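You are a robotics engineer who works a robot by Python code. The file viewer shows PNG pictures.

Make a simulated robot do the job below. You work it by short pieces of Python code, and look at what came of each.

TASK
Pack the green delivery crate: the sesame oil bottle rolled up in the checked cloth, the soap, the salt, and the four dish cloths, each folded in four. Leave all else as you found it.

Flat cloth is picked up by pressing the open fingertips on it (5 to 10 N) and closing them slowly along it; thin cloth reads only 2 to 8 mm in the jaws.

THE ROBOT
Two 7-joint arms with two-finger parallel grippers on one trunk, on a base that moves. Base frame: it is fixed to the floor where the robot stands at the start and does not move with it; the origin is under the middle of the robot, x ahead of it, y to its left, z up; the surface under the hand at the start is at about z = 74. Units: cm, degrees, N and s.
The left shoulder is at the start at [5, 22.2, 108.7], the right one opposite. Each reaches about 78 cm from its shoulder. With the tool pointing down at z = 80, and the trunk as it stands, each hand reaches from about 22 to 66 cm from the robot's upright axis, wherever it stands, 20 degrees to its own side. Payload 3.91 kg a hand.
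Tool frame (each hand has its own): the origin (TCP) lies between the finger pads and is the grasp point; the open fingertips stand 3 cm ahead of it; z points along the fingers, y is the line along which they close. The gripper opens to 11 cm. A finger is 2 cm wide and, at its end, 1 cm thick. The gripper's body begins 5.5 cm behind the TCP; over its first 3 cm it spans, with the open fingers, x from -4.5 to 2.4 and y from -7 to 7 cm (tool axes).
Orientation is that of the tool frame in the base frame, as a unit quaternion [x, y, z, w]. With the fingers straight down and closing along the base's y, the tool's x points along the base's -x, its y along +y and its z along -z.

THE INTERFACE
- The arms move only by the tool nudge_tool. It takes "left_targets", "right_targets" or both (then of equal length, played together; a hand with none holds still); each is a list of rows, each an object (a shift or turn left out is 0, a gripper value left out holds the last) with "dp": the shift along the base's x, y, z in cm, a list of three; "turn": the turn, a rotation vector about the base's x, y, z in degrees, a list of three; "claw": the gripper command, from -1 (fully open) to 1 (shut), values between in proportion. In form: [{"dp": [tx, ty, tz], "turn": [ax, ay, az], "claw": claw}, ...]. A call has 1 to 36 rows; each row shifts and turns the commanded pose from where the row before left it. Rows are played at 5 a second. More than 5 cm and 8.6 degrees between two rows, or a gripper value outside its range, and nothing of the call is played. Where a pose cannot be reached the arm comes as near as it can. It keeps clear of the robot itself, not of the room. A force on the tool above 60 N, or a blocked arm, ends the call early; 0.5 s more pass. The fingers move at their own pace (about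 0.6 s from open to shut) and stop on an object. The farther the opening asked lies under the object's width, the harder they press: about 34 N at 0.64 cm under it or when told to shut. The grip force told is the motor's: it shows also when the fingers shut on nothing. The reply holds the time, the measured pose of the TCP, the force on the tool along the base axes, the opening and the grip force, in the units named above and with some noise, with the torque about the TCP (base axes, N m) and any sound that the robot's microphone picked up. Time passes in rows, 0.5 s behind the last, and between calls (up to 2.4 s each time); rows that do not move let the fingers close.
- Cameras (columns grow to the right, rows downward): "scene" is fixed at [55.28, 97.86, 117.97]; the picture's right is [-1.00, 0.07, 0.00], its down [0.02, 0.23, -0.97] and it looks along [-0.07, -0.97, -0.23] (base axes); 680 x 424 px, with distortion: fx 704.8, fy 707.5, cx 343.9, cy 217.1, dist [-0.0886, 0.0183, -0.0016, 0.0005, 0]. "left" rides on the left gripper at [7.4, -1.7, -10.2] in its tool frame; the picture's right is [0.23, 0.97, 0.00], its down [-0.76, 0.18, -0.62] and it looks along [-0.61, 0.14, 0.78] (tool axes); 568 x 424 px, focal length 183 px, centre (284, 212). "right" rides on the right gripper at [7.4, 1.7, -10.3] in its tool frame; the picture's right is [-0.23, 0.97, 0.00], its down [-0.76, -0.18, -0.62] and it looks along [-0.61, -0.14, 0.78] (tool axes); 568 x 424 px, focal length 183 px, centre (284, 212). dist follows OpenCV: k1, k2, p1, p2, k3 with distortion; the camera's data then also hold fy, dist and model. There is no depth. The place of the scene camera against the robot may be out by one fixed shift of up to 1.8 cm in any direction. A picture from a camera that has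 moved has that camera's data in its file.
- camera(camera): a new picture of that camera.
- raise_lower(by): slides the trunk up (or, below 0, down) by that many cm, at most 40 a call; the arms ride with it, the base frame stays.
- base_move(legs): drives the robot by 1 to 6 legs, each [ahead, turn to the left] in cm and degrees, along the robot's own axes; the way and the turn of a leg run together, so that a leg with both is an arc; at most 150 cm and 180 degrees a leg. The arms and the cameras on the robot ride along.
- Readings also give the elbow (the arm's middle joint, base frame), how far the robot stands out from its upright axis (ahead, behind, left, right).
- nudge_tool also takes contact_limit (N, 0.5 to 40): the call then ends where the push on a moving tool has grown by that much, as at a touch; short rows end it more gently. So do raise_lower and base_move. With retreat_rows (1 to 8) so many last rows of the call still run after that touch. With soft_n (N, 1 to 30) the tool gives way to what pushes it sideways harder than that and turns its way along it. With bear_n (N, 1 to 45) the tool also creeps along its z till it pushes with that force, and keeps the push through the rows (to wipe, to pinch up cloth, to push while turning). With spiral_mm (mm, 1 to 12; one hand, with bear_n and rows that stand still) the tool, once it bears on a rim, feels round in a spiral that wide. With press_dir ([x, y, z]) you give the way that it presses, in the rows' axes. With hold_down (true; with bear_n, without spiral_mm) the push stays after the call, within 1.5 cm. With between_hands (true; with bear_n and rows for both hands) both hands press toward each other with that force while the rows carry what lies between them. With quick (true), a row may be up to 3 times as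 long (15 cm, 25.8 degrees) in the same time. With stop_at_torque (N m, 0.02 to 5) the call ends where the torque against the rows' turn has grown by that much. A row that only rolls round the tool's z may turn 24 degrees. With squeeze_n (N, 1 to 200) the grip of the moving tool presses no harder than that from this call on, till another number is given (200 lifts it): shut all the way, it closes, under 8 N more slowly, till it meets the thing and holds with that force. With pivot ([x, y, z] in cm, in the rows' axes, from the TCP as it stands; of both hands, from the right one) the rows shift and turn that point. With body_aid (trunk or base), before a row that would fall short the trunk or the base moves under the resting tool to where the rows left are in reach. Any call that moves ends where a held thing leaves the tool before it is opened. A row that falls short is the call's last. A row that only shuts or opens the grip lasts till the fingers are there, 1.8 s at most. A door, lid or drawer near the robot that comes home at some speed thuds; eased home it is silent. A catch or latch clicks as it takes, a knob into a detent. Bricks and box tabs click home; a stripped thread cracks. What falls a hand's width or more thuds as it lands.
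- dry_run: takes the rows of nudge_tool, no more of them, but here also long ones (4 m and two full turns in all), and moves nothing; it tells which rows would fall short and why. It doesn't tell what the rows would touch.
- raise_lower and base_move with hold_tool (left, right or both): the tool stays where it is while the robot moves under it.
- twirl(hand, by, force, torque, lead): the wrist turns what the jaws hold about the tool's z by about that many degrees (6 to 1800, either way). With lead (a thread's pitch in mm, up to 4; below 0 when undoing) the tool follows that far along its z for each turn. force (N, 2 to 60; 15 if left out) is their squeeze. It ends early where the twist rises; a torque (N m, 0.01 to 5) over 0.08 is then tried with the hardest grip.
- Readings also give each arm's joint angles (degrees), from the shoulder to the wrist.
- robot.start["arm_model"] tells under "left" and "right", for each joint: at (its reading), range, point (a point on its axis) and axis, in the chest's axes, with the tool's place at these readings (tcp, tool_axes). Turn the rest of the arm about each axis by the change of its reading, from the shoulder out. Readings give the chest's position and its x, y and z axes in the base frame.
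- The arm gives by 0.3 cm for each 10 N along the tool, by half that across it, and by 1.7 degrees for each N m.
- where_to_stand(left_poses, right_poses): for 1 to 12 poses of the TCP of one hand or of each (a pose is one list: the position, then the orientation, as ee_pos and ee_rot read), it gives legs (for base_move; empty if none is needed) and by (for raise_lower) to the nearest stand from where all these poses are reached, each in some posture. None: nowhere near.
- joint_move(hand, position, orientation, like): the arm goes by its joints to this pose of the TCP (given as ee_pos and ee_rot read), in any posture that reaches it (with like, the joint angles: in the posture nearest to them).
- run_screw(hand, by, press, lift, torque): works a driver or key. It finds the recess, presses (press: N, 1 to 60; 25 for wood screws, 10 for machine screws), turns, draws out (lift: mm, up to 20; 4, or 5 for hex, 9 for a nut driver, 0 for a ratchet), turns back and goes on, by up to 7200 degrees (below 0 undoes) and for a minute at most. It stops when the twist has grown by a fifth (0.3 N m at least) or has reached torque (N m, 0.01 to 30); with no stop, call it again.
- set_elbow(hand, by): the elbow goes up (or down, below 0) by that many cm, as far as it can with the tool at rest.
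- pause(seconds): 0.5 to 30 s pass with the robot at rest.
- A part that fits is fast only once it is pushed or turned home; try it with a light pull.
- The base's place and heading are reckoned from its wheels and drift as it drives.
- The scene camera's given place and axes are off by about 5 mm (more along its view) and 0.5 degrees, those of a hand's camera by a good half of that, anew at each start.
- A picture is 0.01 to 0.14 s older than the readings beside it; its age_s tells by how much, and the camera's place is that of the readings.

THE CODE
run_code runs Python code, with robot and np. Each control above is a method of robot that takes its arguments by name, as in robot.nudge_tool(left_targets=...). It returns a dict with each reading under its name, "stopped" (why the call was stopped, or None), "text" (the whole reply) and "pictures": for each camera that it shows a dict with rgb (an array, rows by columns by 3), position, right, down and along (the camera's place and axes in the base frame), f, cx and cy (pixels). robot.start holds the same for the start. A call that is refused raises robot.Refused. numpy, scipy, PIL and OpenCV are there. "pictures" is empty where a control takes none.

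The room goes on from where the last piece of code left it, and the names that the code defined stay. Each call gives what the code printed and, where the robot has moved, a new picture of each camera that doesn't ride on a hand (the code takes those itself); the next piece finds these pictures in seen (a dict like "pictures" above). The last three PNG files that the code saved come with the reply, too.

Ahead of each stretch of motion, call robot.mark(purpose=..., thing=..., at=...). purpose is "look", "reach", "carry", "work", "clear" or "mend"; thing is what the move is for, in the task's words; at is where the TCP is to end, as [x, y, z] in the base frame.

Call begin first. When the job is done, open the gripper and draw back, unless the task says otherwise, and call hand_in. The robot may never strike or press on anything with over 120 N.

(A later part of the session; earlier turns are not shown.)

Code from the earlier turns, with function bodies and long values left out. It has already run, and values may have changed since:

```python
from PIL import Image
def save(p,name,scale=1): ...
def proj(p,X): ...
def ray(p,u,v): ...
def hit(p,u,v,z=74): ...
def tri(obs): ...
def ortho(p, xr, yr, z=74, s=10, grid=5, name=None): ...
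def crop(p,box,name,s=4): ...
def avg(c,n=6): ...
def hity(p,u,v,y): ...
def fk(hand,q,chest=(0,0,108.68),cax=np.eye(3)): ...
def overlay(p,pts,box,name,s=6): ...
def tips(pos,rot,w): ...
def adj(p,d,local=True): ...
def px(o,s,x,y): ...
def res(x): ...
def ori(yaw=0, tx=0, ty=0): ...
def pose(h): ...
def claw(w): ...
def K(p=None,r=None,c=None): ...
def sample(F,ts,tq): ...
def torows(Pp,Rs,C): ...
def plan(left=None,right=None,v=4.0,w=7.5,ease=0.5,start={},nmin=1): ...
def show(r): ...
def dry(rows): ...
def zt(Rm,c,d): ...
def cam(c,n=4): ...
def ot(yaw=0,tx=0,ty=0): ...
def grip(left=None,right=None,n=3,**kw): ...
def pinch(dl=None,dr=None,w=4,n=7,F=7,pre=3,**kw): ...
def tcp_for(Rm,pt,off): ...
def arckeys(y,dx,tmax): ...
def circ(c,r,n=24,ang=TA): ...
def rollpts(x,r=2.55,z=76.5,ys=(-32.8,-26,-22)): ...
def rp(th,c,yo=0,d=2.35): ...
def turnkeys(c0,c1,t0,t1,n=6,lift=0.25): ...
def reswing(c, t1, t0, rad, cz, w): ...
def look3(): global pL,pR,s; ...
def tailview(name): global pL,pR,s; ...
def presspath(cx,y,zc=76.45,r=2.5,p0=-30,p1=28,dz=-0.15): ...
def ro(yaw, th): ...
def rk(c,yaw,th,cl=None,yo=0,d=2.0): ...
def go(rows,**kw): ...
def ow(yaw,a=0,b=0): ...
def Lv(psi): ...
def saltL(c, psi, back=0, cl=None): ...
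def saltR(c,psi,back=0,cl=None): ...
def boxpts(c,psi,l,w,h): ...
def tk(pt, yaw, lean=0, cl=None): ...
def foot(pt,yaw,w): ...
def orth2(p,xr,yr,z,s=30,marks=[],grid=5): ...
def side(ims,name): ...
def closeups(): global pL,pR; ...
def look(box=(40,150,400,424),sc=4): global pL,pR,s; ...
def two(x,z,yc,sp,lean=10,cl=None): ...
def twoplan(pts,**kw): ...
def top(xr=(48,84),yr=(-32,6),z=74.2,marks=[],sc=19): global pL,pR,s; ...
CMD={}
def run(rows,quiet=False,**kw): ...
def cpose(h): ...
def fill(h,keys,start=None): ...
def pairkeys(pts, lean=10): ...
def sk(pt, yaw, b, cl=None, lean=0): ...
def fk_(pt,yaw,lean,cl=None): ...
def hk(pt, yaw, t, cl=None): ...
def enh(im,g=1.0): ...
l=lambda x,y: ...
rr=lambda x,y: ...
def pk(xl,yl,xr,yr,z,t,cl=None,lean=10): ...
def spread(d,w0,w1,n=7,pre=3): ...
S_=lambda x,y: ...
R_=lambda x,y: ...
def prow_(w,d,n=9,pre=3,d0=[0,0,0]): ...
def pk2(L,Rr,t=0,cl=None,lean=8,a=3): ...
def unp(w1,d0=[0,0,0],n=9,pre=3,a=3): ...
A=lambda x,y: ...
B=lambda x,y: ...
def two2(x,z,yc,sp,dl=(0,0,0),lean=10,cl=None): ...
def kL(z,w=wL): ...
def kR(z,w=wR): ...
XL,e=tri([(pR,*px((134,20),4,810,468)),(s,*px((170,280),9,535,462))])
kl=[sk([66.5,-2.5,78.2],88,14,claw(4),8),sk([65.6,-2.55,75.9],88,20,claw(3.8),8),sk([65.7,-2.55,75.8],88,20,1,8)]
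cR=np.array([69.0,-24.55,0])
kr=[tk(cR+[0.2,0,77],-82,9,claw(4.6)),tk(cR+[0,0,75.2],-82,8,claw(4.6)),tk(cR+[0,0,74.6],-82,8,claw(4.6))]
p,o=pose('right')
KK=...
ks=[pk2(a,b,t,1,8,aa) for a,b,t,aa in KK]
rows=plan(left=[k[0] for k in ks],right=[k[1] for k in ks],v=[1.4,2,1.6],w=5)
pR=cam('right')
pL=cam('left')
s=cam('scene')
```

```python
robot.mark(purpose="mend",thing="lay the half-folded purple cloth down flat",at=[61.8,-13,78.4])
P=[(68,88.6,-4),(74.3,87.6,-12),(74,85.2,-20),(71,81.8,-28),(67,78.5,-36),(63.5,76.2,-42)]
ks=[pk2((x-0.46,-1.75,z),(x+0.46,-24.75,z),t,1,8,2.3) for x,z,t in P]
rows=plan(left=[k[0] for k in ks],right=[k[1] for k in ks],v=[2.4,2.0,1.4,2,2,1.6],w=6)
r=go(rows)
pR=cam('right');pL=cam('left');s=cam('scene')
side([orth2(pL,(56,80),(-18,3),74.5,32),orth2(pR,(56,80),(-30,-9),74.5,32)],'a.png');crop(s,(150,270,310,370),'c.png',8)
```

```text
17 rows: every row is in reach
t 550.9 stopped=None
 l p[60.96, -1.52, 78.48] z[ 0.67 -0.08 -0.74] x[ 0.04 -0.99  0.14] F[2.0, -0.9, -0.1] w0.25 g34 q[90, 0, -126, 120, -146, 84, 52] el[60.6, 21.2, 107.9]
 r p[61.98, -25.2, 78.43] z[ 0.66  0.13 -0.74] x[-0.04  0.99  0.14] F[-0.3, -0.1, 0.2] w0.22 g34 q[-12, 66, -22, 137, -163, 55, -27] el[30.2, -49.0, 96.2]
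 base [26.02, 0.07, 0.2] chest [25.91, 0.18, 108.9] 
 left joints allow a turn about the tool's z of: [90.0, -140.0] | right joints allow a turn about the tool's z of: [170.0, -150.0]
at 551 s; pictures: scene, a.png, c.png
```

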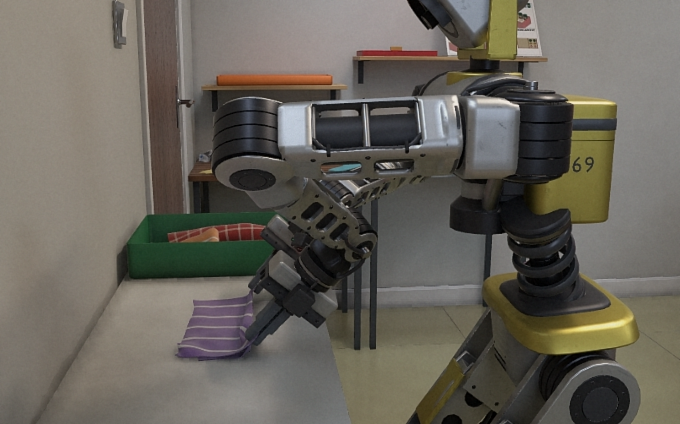

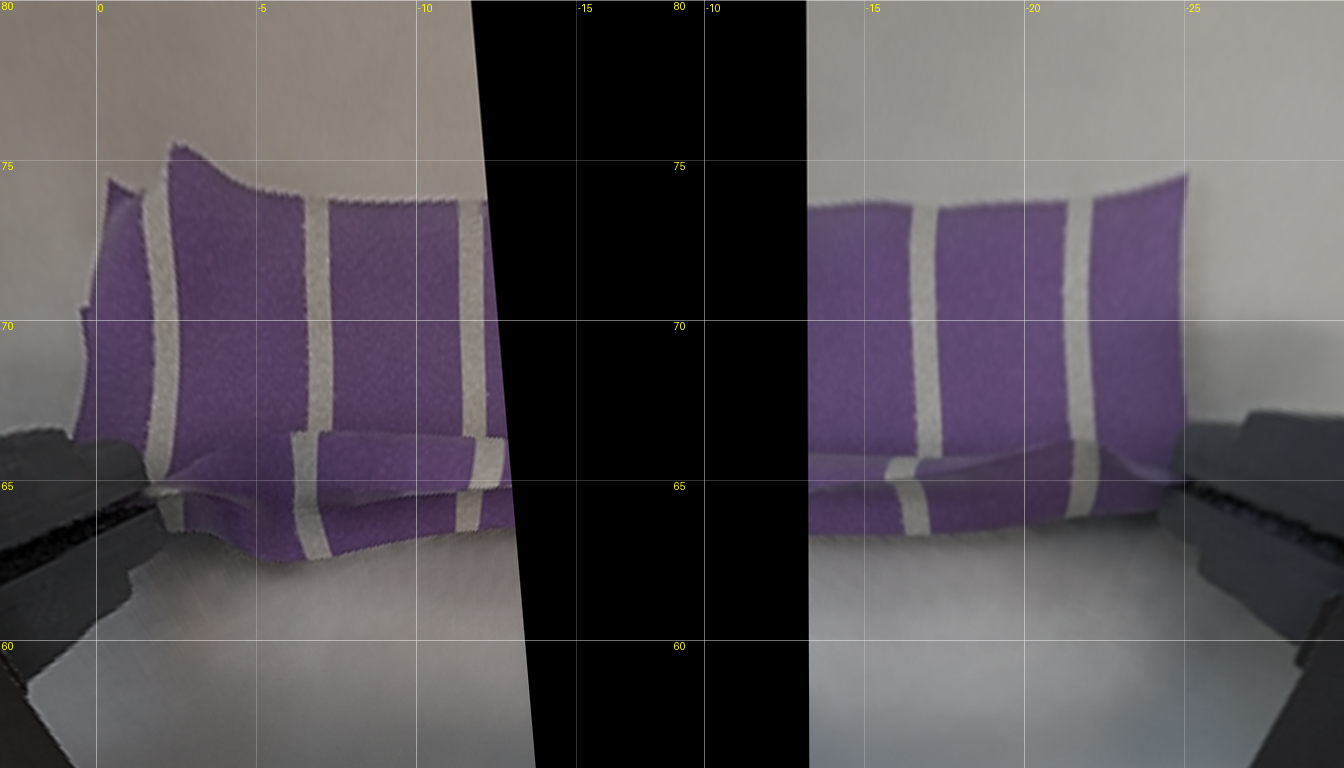

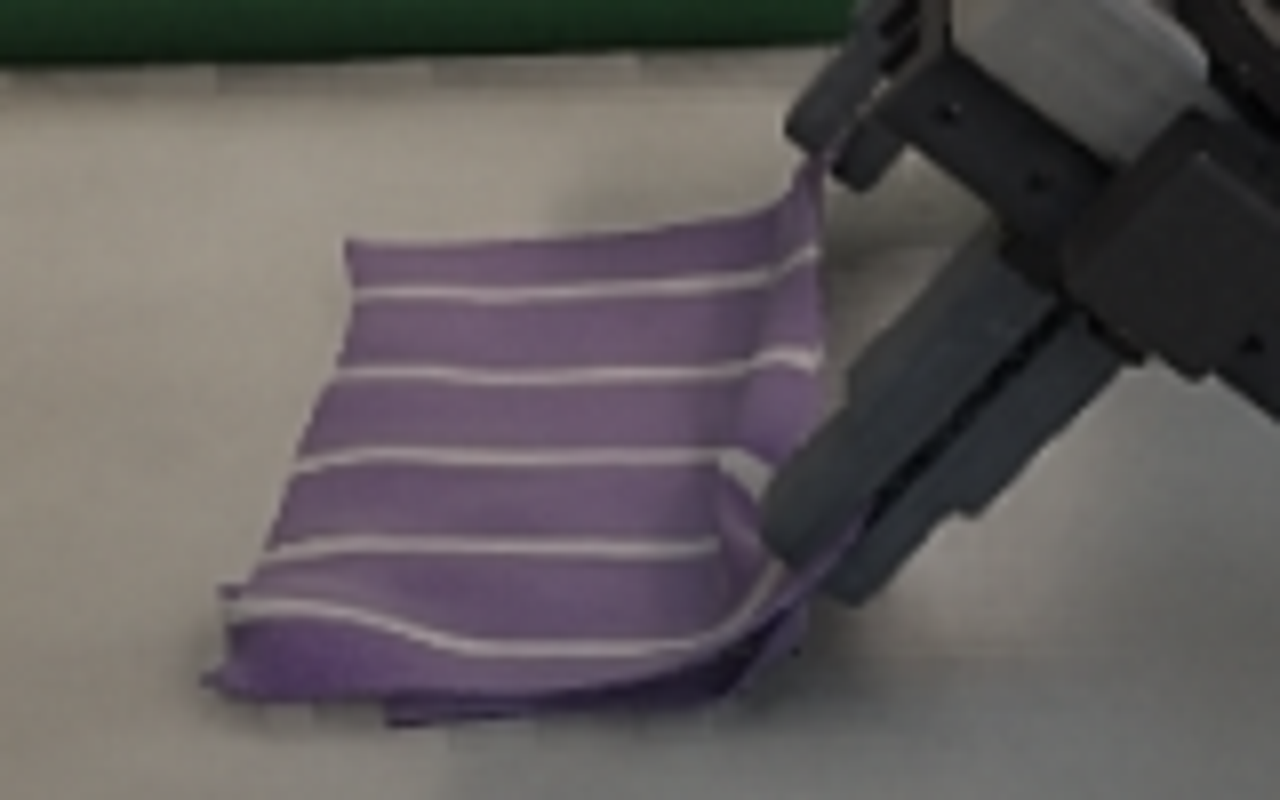

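```python
robot.mark(purpose="clear",thing="half-folded purple cloth",at=[62,-15,86])
P=[(62.2,75.7,-45,1),(61.6,75.9,-45,claw(1.6)),(59.8,76.6,-43,claw(2)),(59.5,80,-30,claw(3))]
ks=[pk2((x-0.46,-1.75,z),(x+0.46,-24.75,z),t,c,8,2.3) for x,z,t,c in P]
kl=[k[0] for k in ks]+[tk([58,8,85],91,10,claw(4)),tk([57,22,87],90,12,claw(5))]
kr=[k[1] for k in ks]+[sk([63,-20,83],-75,12,claw(5),4),tk([66,-15,83],-50,0,claw(6))]
rows=plan(left=kl,right=kr,v=[0.8,0.35,1.0,1.8,3,3.2],w=7)
r=go(rows)
pR=cam('right',6);s=cam('scene',6)
orth2(pR,(56,80),(-28,3),74.5,32).save('a.png');crop(s,(150,270,310,370),'c.png',8);crop(pR,(84,0,484,240),'b.png',3)
```

```text
19 rows: right hand would fall short: row 8, 9 (row 8: joint 4 at its end (1 is at the shoulder); short by 1.4 cm and 4.0 degrees; another posture of the arm reaches the last pose; with body_aid the robot looks for a place from which the rows are in reach)
Traceback (most recent call last):
  File "code191", line 7, in <module>
    r=go(rows)
  File "code33", line 4, in go
    assert 'every row' in d['text']
           ^^^^^^^^^^^^^^^^^^^^^^^^
AssertionError
at 551 s; pictures: scene
```

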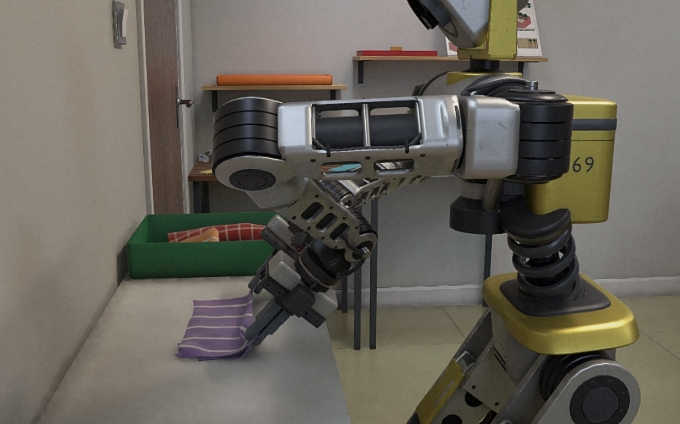

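```python
P=[(62.3,75.6,-41,1),(61.8,75.8,-39,claw(1.6)),(60.3,76.4,-31,claw(2)),(60.3,80,-17,claw(3))]
ks=[pk2((x-0.46,-1.75,z),(x+0.46,-24.75,z),t,c,8,2.3) for x,z,t,c in P]
kl=[k[0] for k in ks]+[tk([58,8,85],91,10,claw(4)),tk([57,22,87],90,12,claw(5))]
kr=[k[1] for k in ks]+[sk([63,-20,83],-75,6,claw(5),4),tk([66,-15,83],-50,0,claw(6))]
rows=plan(left=kl,right=kr,v=[0.8,0.3,1.0,1.8,3,3.2],w=7)
r=go(rows)
pR=cam('right',6);s=cam('scene',6)
orth2(pR,(56,80),(-28,3),74.5,32).save('a.png');crop(s,(150,270,310,370),'c.png',8);crop(pR,(84,0,484,240),'b.png',3)
```

```text
17 rows: every row is in reach
t 554.6 stopped=None
 l p[56.99, 22.62, 90.04] z[ 0.   -0.2  -0.98] x[-0.   -0.98  0.2 ] F[1.4, -1.6, -0.9] w4.86 g0 q[110, 73, -112, 134, -82, 74, -31] el[40.9, 50.3, 111.7]
 r p[65.99, -14.89, 85.93] z[ 0.  0. -1.] x[-0.64  0.77 -0.  ] F[-1.5, -0.9, 1.2] w5.90 g0 q[64, 41, -67, 113, -106, 102, -64] el[52.8, -40.0, 99.3]
 base [26.02, 0.07, 0.2] chest [25.89, 0.18, 108.79] 
 left joints allow a turn about the tool's z of: [140.0, -200.0] | right joints allow a turn about the tool's z of: [240.0, -110.0]
at 555 s; pictures: scene, a.png, c.png, b.png
```

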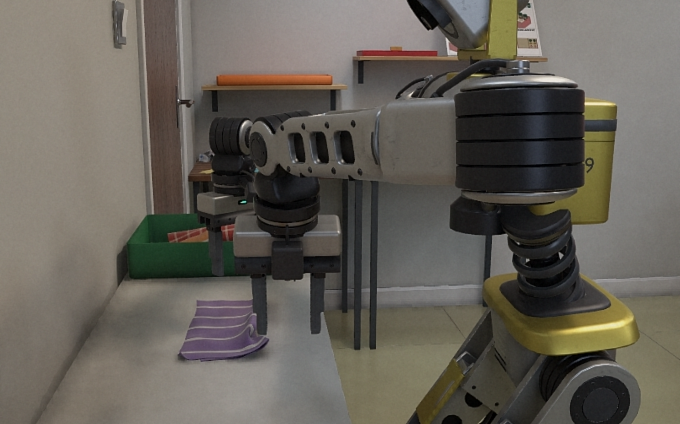

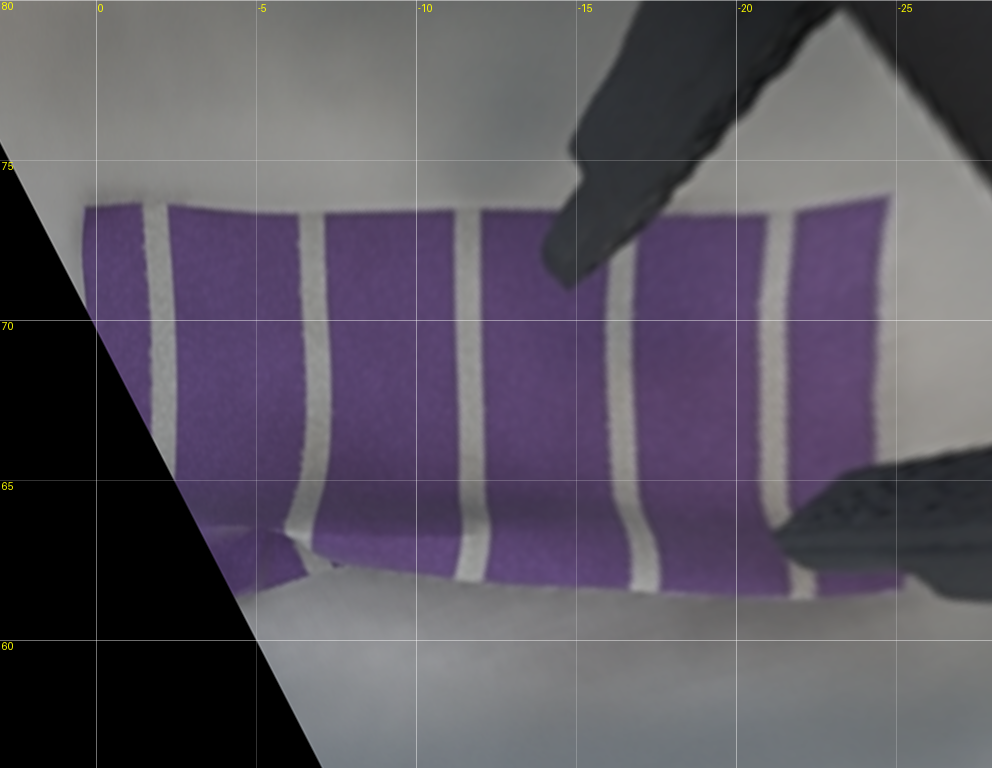

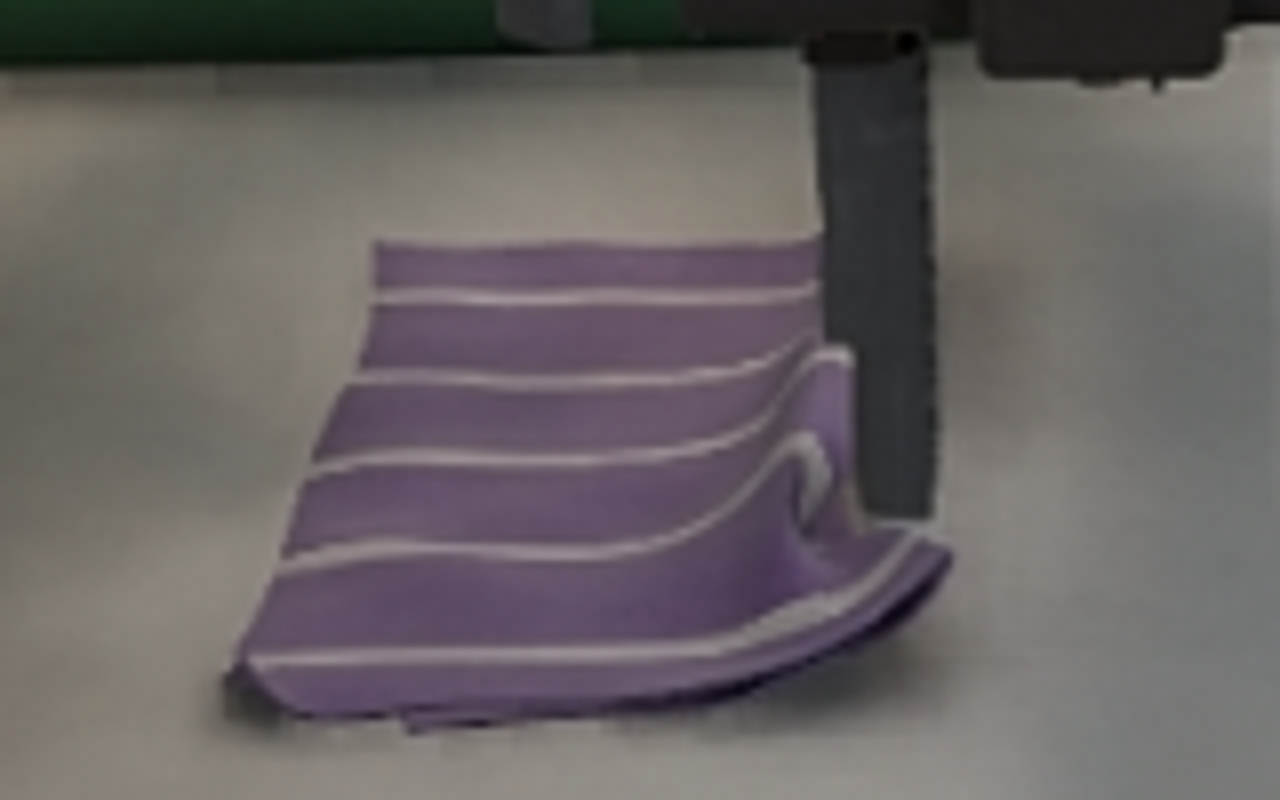

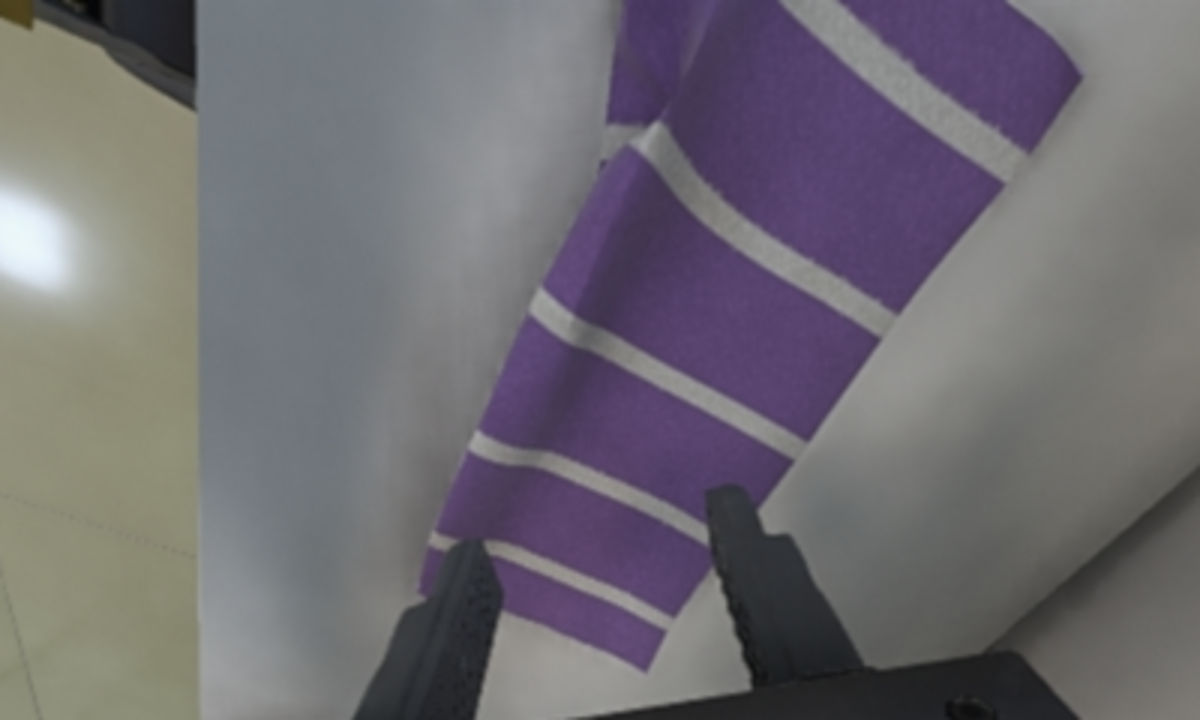

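```python
robot.mark(purpose="reach",thing="middle of the half-folded purple cloth",at=[67.4,-12.1,77.5])
YP=-179; cP=np.array([67.4,-12.1,0]); wP=5.9
rows=plan(right=[tk(cP+[-0.6,-1.4,81],-115,0,claw(6)),tk(cP+[0,0,77.6],YP+5,0,claw(wP)),tk(cP+[0,0,74.5],YP,0,claw(wP))],v=[2,2,1.1],w=8)
r=go(rows)
pR=cam('right',6);s=cam('scene',6)
crop(s,(150,270,310,370),'c.png',8);orth2(pR,(56,80),(-28,3),74.4,32).save('a.png')
print(pose('right')[1].as_matrix())
```

```text
23 rows: every row is in reach
t 559.6 stopped=None
 l p[57.01, 22.59, 90.03] z[ 0.   -0.2  -0.98] x[-0.   -0.98  0.2 ] F[0.9, -1.9, -0.8] w4.86 g0 q[110, 72, -112, 134, -82, 74, -31] el[41.1, 50.3, 111.8]
 r p[67.41, -12.11, 77.51] z[ 0. -0. -1.] x[ 1.    0.02 -0.  ] F[0.2, 1.0, 1.4] w5.90 g0 q[54, 33, -68, 103, -119, 96, 61] el[52.5, -36.7, 94.4]
 base [26.02, 0.07, 0.2] chest [25.9, 0.18, 108.92] 
 right joints allow a turn about the tool's z of: [120.0, -240.0]
[[ 9.99838013e-01  1.79985241e-02  1.79985241e-05]
 [ 1.79985241e-02 -9.99836013e-01 -1.99983601e-03]
 [-1.79985241e-05  1.99983601e-03 -9.99998000e-01]]
at 560 s; pictures: scene, c.png, a.png
```

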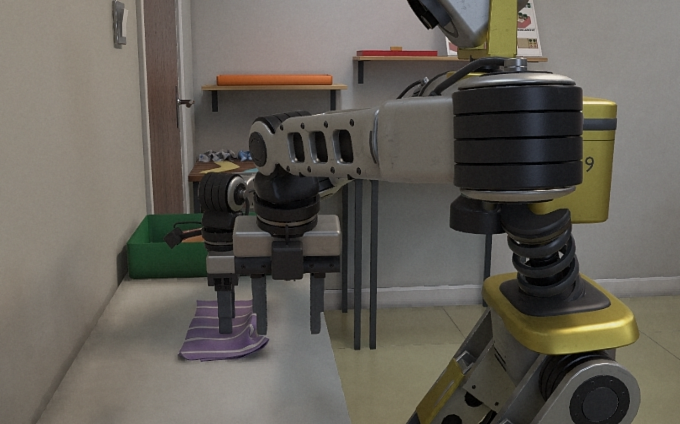

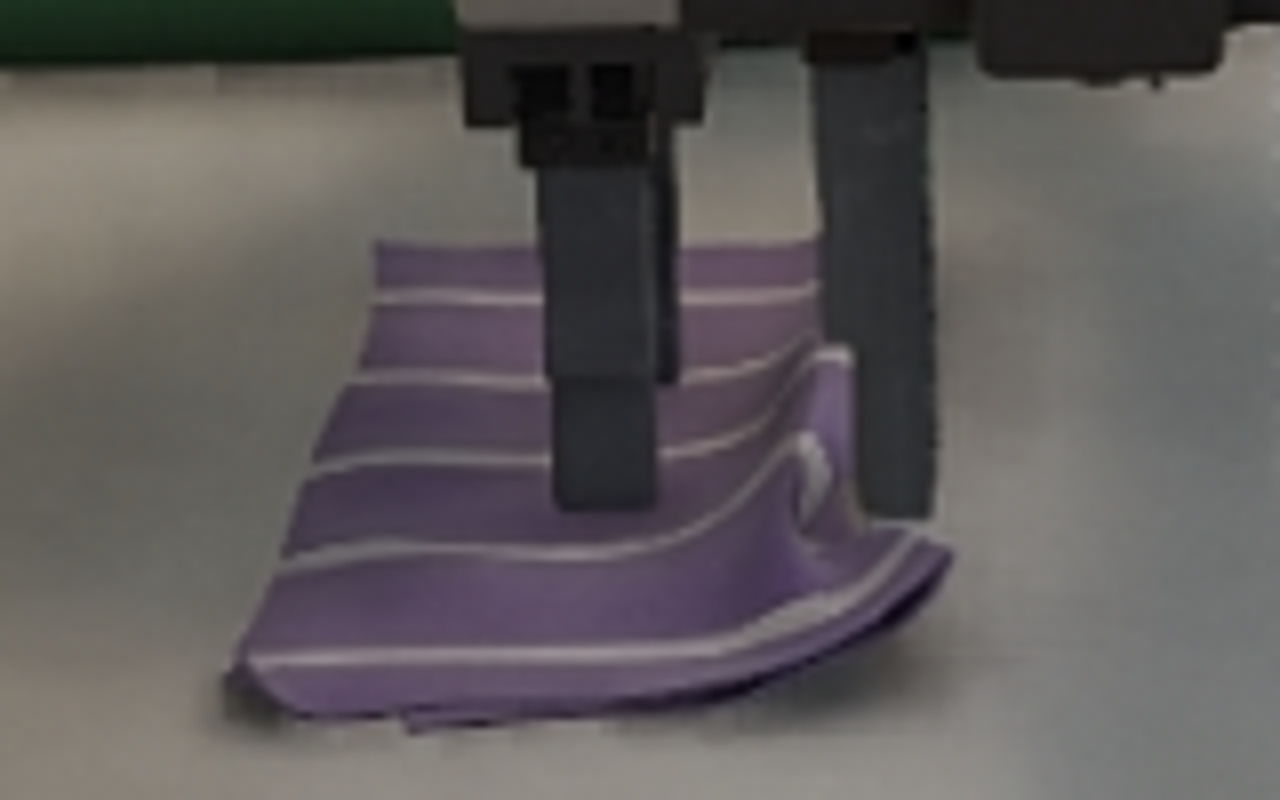

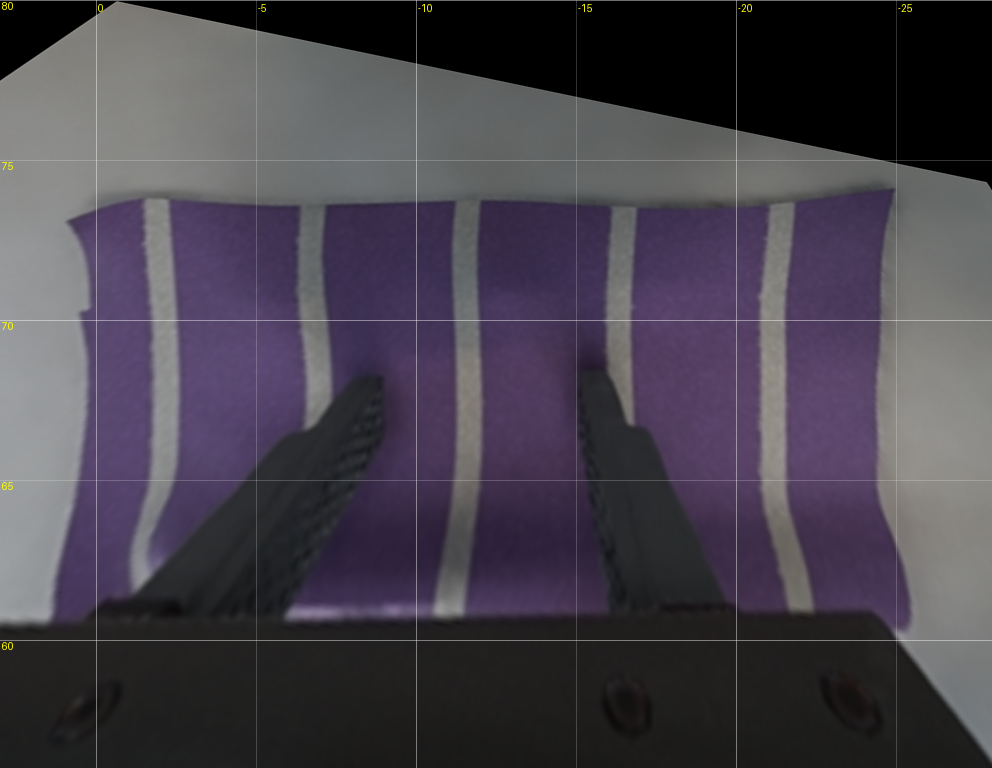

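```python
robot.mark(purpose="work",thing="second fold of the purple dish cloth: gather its middle",at=[67.4,-12.1,77.2])
r=run({'right':[{'dp':[0,0,-0.2],'claw':claw(wP)}]+[{'claw':claw(wP)}]*2+[{'claw':claw(x)} for x in (5.1,4.3,3.5,2.7,1.9)]+[{'claw':1},{'claw':1}]},bear_n=9.5)
p,o=pose('right'); CMD['right']=(p-[0,0,0.25],o)
pR=cam('right',6);s=cam('scene',6)
crop(s,(150,270,310,370),'c.png',8);orth2(pR,(56,80),(-28,3),74.4,32).save('a.png');crop(pR,(114,40,414,250),'b.png',4)
```

```text
t 567.6 stopped=None
 l p[56.97, 22.59, 90.04] z[ 0.   -0.2  -0.98] x[-0.   -0.98  0.2 ] F[0.8, -1.6, -0.7] w4.86 g0 q[110, 72, -112, 134, -82, 74, -31] el[41.1, 50.3, 111.8]
 r p[67.47, -12.15, 77.2] z[ 0.01  0.   -1.  ] x[1.   0.01 0.01] F[-1.1, -2.3, 9.4] w0.32 g13 q[54, 34, -68, 103, -119, 95, 62] el[52.4, -36.8, 94.3]
 base [26.02, 0.07, 0.2] chest [25.85, 0.18, 108.92] 
 right joints allow a turn about the tool's z of: [130.0, -240.0]
at 568 s; pictures: scene, c.png, a.png, b.png
```

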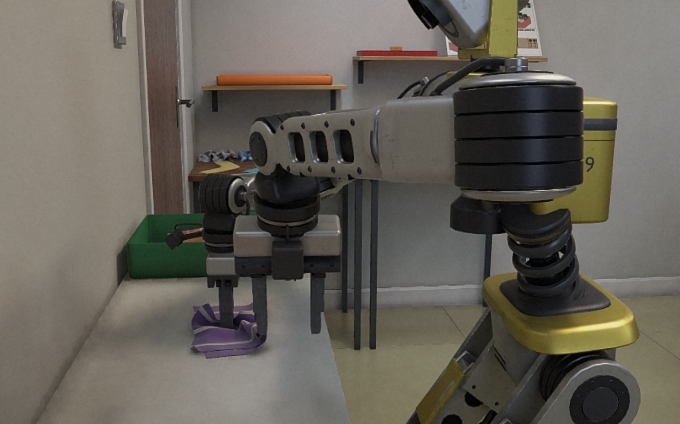

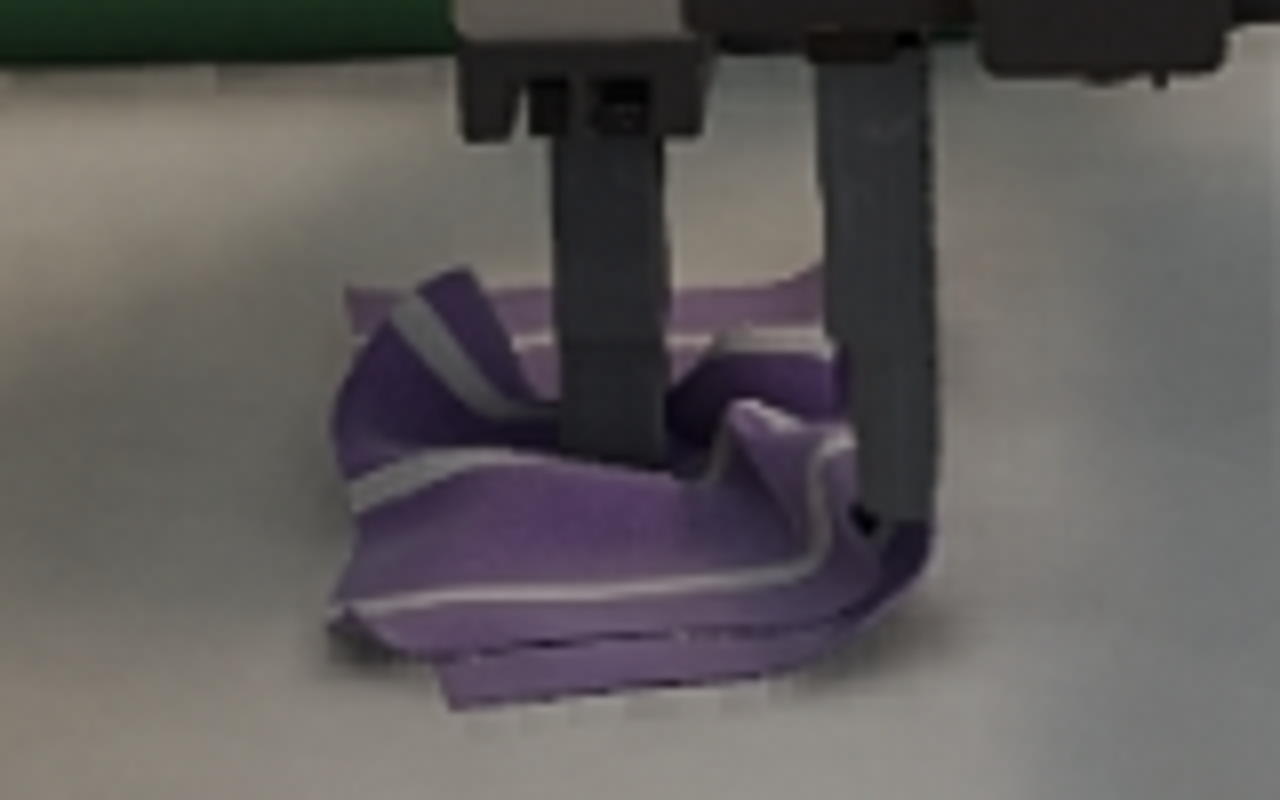

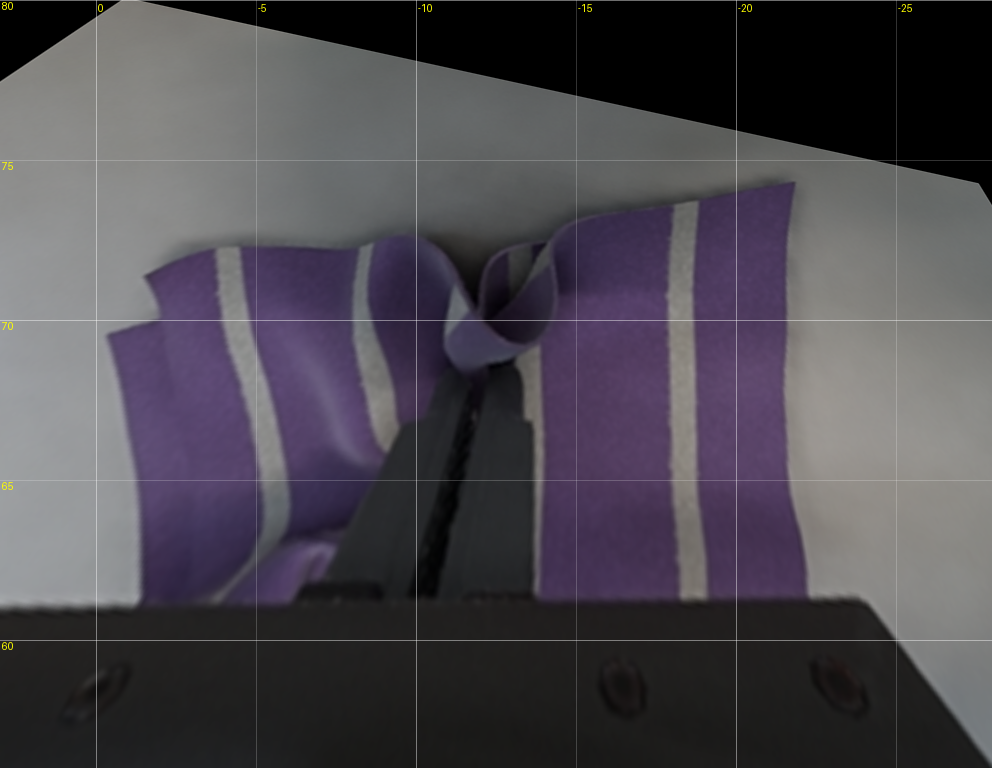

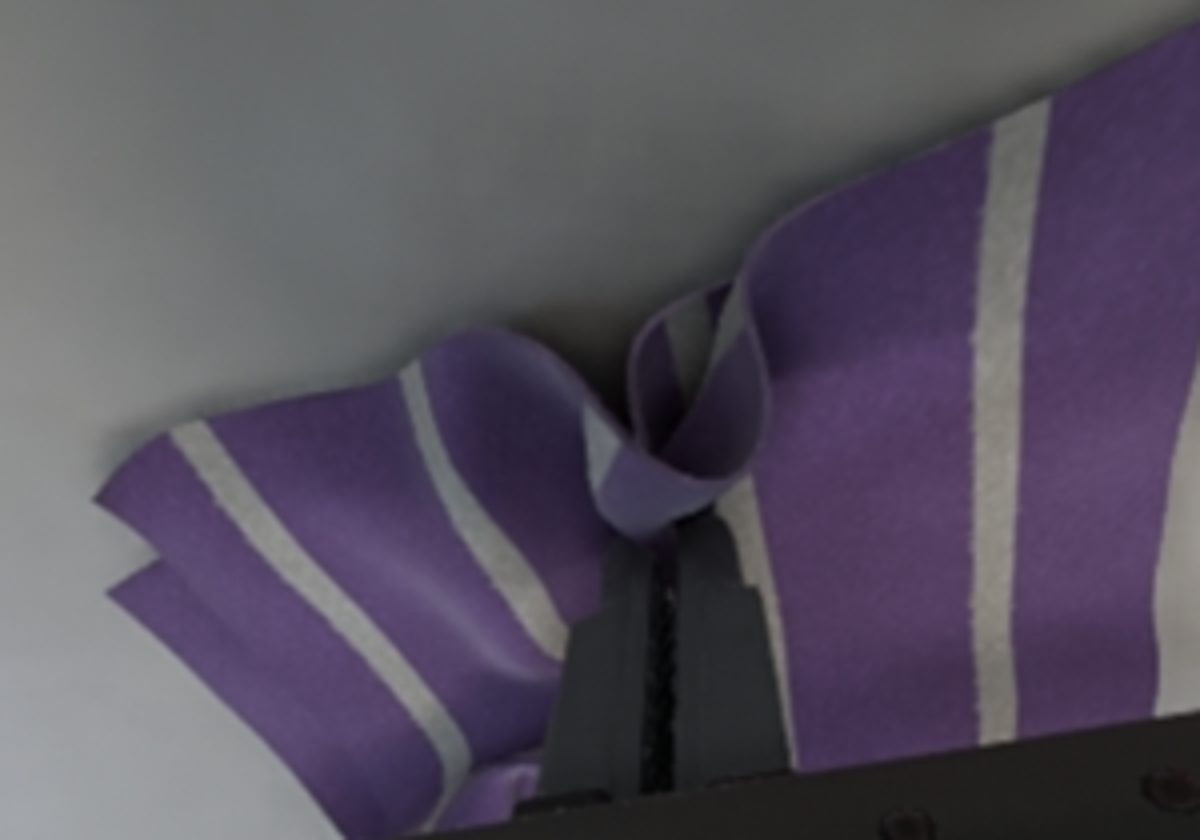

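```python
robot.mark(purpose="carry",thing="purple dish cloth, folding in four as it is lifted",at=[67.3,-13,85])
rows=plan(right=[hk([67.4,-12.3,77.5],YP,0,1),hk([67.3,-12.8,82],YP+6,0,1)],v=[1.0,1.5])
r=go(rows)
pR=cam('right',6);s=cam('scene',6)
crop(s,(150,250,310,370),'c.png',8);crop(pR,(114,40,414,250),'b.png',4)
```

```text
8 rows: every row is in reach
t 569.7 stopped=None
 l p[57.01, 22.59, 90.04] z[ 0.   -0.2  -0.98] x[ 0.   -0.98  0.2 ] F[0.8, -2.0, -0.3] w4.86 g0 q[109, 72, -112, 134, -82, 73, -31] el[41.1, 50.3, 111.9]
 r p[67.26, -12.83, 84.81] z[-0.01 -0.   -1.  ] x[ 0.99  0.13 -0.01] F[-0.7, -1.1, 0.0] w0.32 g13 q[64, 36, -68, 108, -108, 102, 58] el[54.0, -37.8, 98.6]
 base [26.02, 0.07, 0.2] chest [25.9, 0.17, 109.01] 
 right joints allow a turn about the tool's z of: [120.0, -230.0]
at 570 s; pictures: scene, c.png, b.png
```

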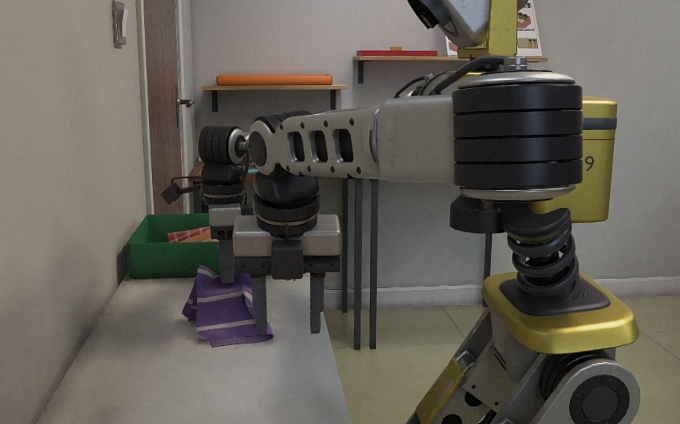

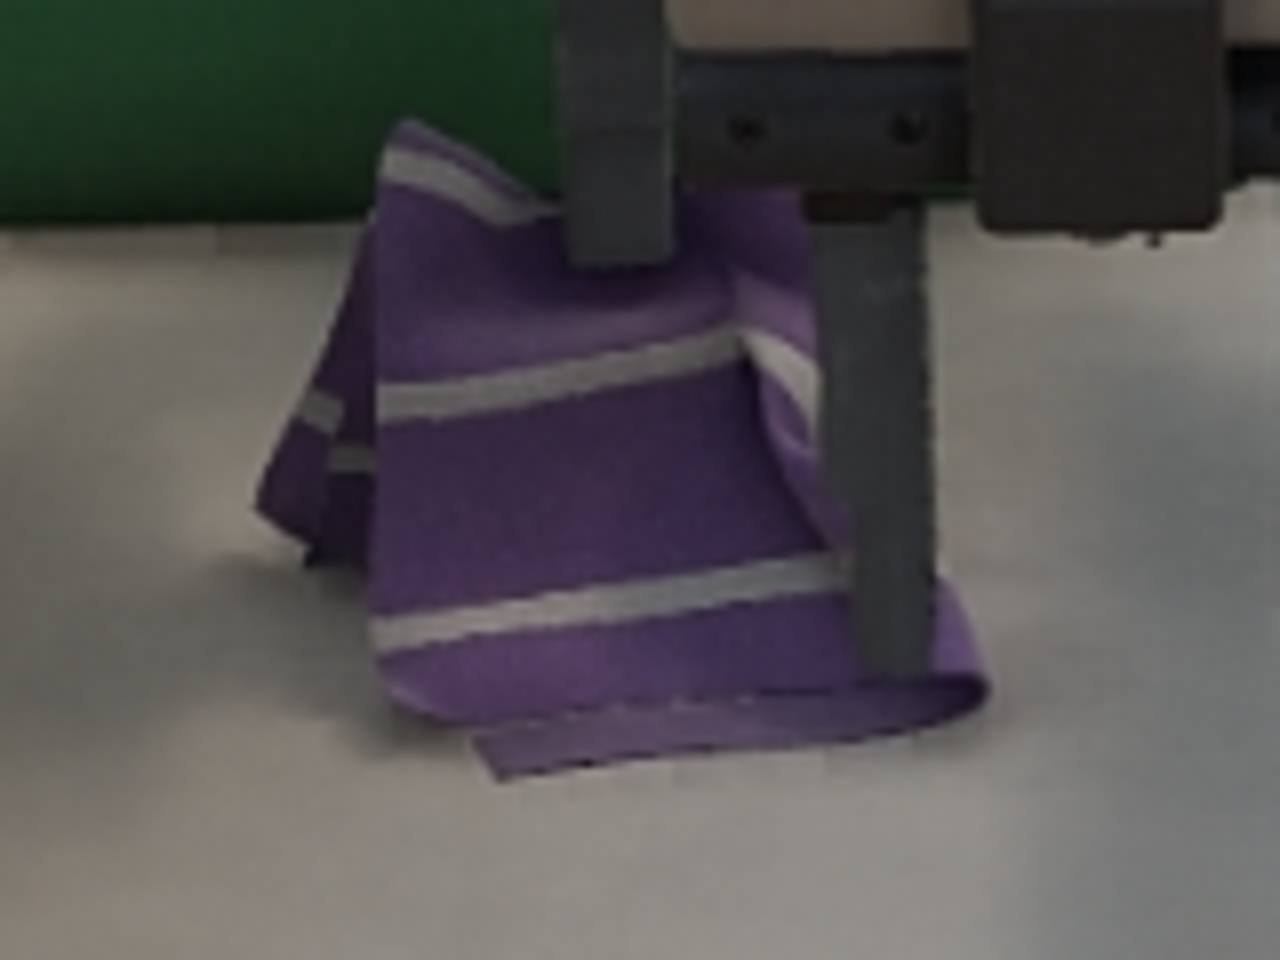

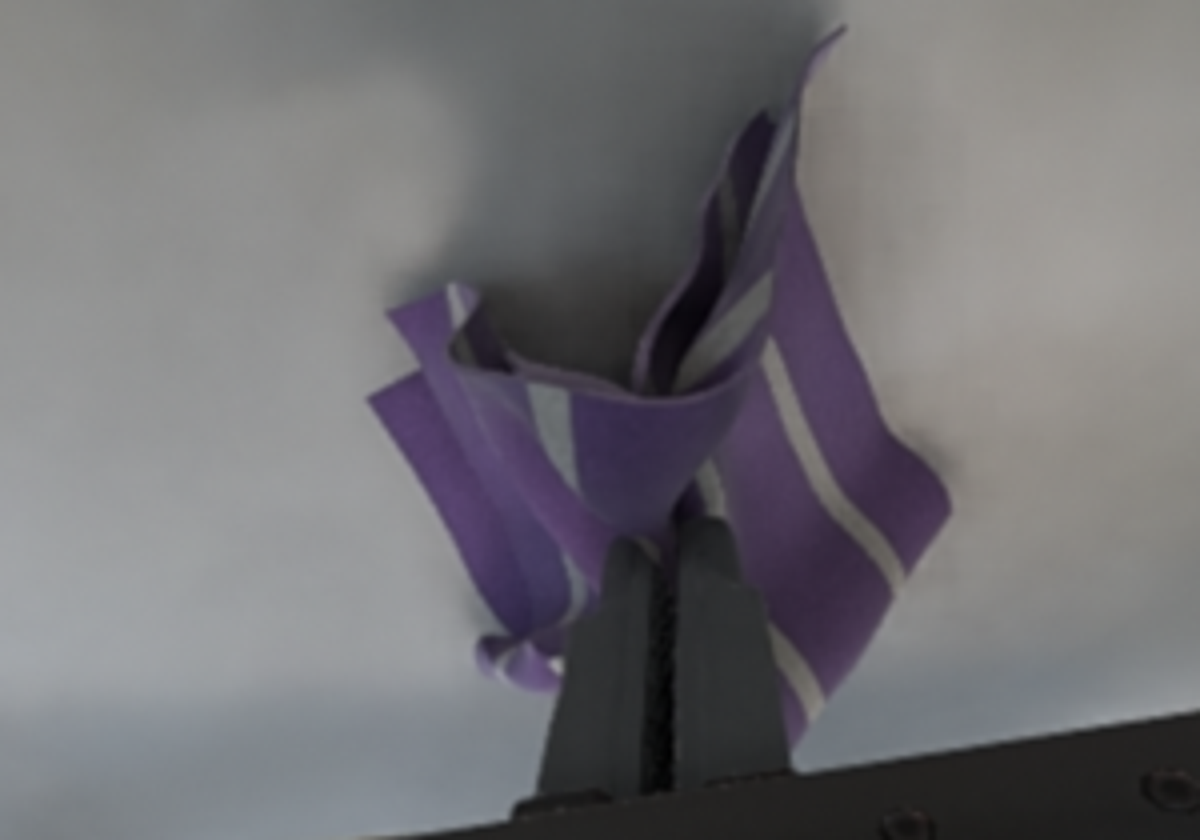

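```python
robot.mark(purpose="carry",thing="purple dish cloth toward the green crate",at=[69,-34,97])
kr=[hk([67.3,-15,88],-160,0,1),hk([68,-24,92.5],-122,4,1),hk([69,-34,94],-88,8,1)]
kl=[tk([55,24,88.5],88,10,claw(5)),tk([51,28,91],82,6,claw(6)),tk([46,32,93],75,0,claw(7))]
rows=plan(left=kl,right=kr,v=[1.8,2.2,2.2],w=7)
r=go(rows)
pR=cam('right',6);s=cam('scene',6)
crop(s,(170,160,320,300),'c.png',7);crop(pR,(84,0,484,280),'b.png',3)
```

```text
15 rows: left hand would fall short: row 11, 12, 13, 14, 15 (row 11: joint 4 at its end (1 is at the shoulder); short by 0.7 cm and 1.0 degrees; the last pose is in reach with the trunk moved by -10.0 cm; with body_aid the robot looks for a place from which the rows are in reach)
Traceback (most recent call last):
  File "code196", line 5, in <module>
    r=go(rows)
  File "code33", line 4, in go
    assert 'every row' in d['text']
           ^^^^^^^^^^^^^^^^^^^^^^^^
AssertionError
at 570 s; pictures: scene
```

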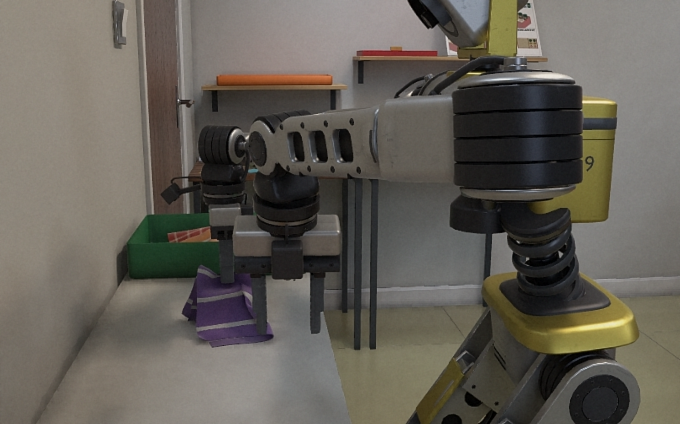

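```python
kr=[hk([67.3,-15,88],-160,0,1),hk([68,-24,92.5],-122,4,1),hk([69,-34,94],-88,8,1)]
kl=[tk([55.5,26,87.5],90,12,claw(5)),tk([52,32,88],90,11,claw(6)),tk([48,37,88.5],90,10,claw(7))]
rows=plan(left=kl,right=kr,v=[1.8,2.2,2.2],w=7)
r=go(rows)
pR=cam('right',6);s=cam('scene',6)
crop(s,(170,160,320,300),'c.png',7);crop(pR,(84,0,484,280),'b.png',3)
```

```text
15 rows: every row is in reach
t 573.5 stopped=None
 l p[47.99, 37.52, 91.64] z[ 0.01 -0.18 -0.98] x[-0.   -0.98  0.18] F[0.7, -0.8, -0.1] w6.95 g0 q[114, 114, -104, 137, -82, 98, -65] el[21.3, 50.3, 104.2]
 r p[68.53, -33.96, 96.99] z[ 0.14  0.   -0.99] x[-0.03  1.    0.  ] F[-2.4, -0.7, -0.4] w0.32 g12 q[82, 71, -67, 108, -92, 99, -55] el[42.7, -49.5, 108.1]
 base [26.02, 0.07, 0.2] chest [25.9, 0.18, 108.93] 
 left joints allow a turn about the tool's z of: [100.0, -230.0] | right joints allow a turn about the tool's z of: [220.0, -110.0]
at 574 s; pictures: scene, c.png, b.png
```

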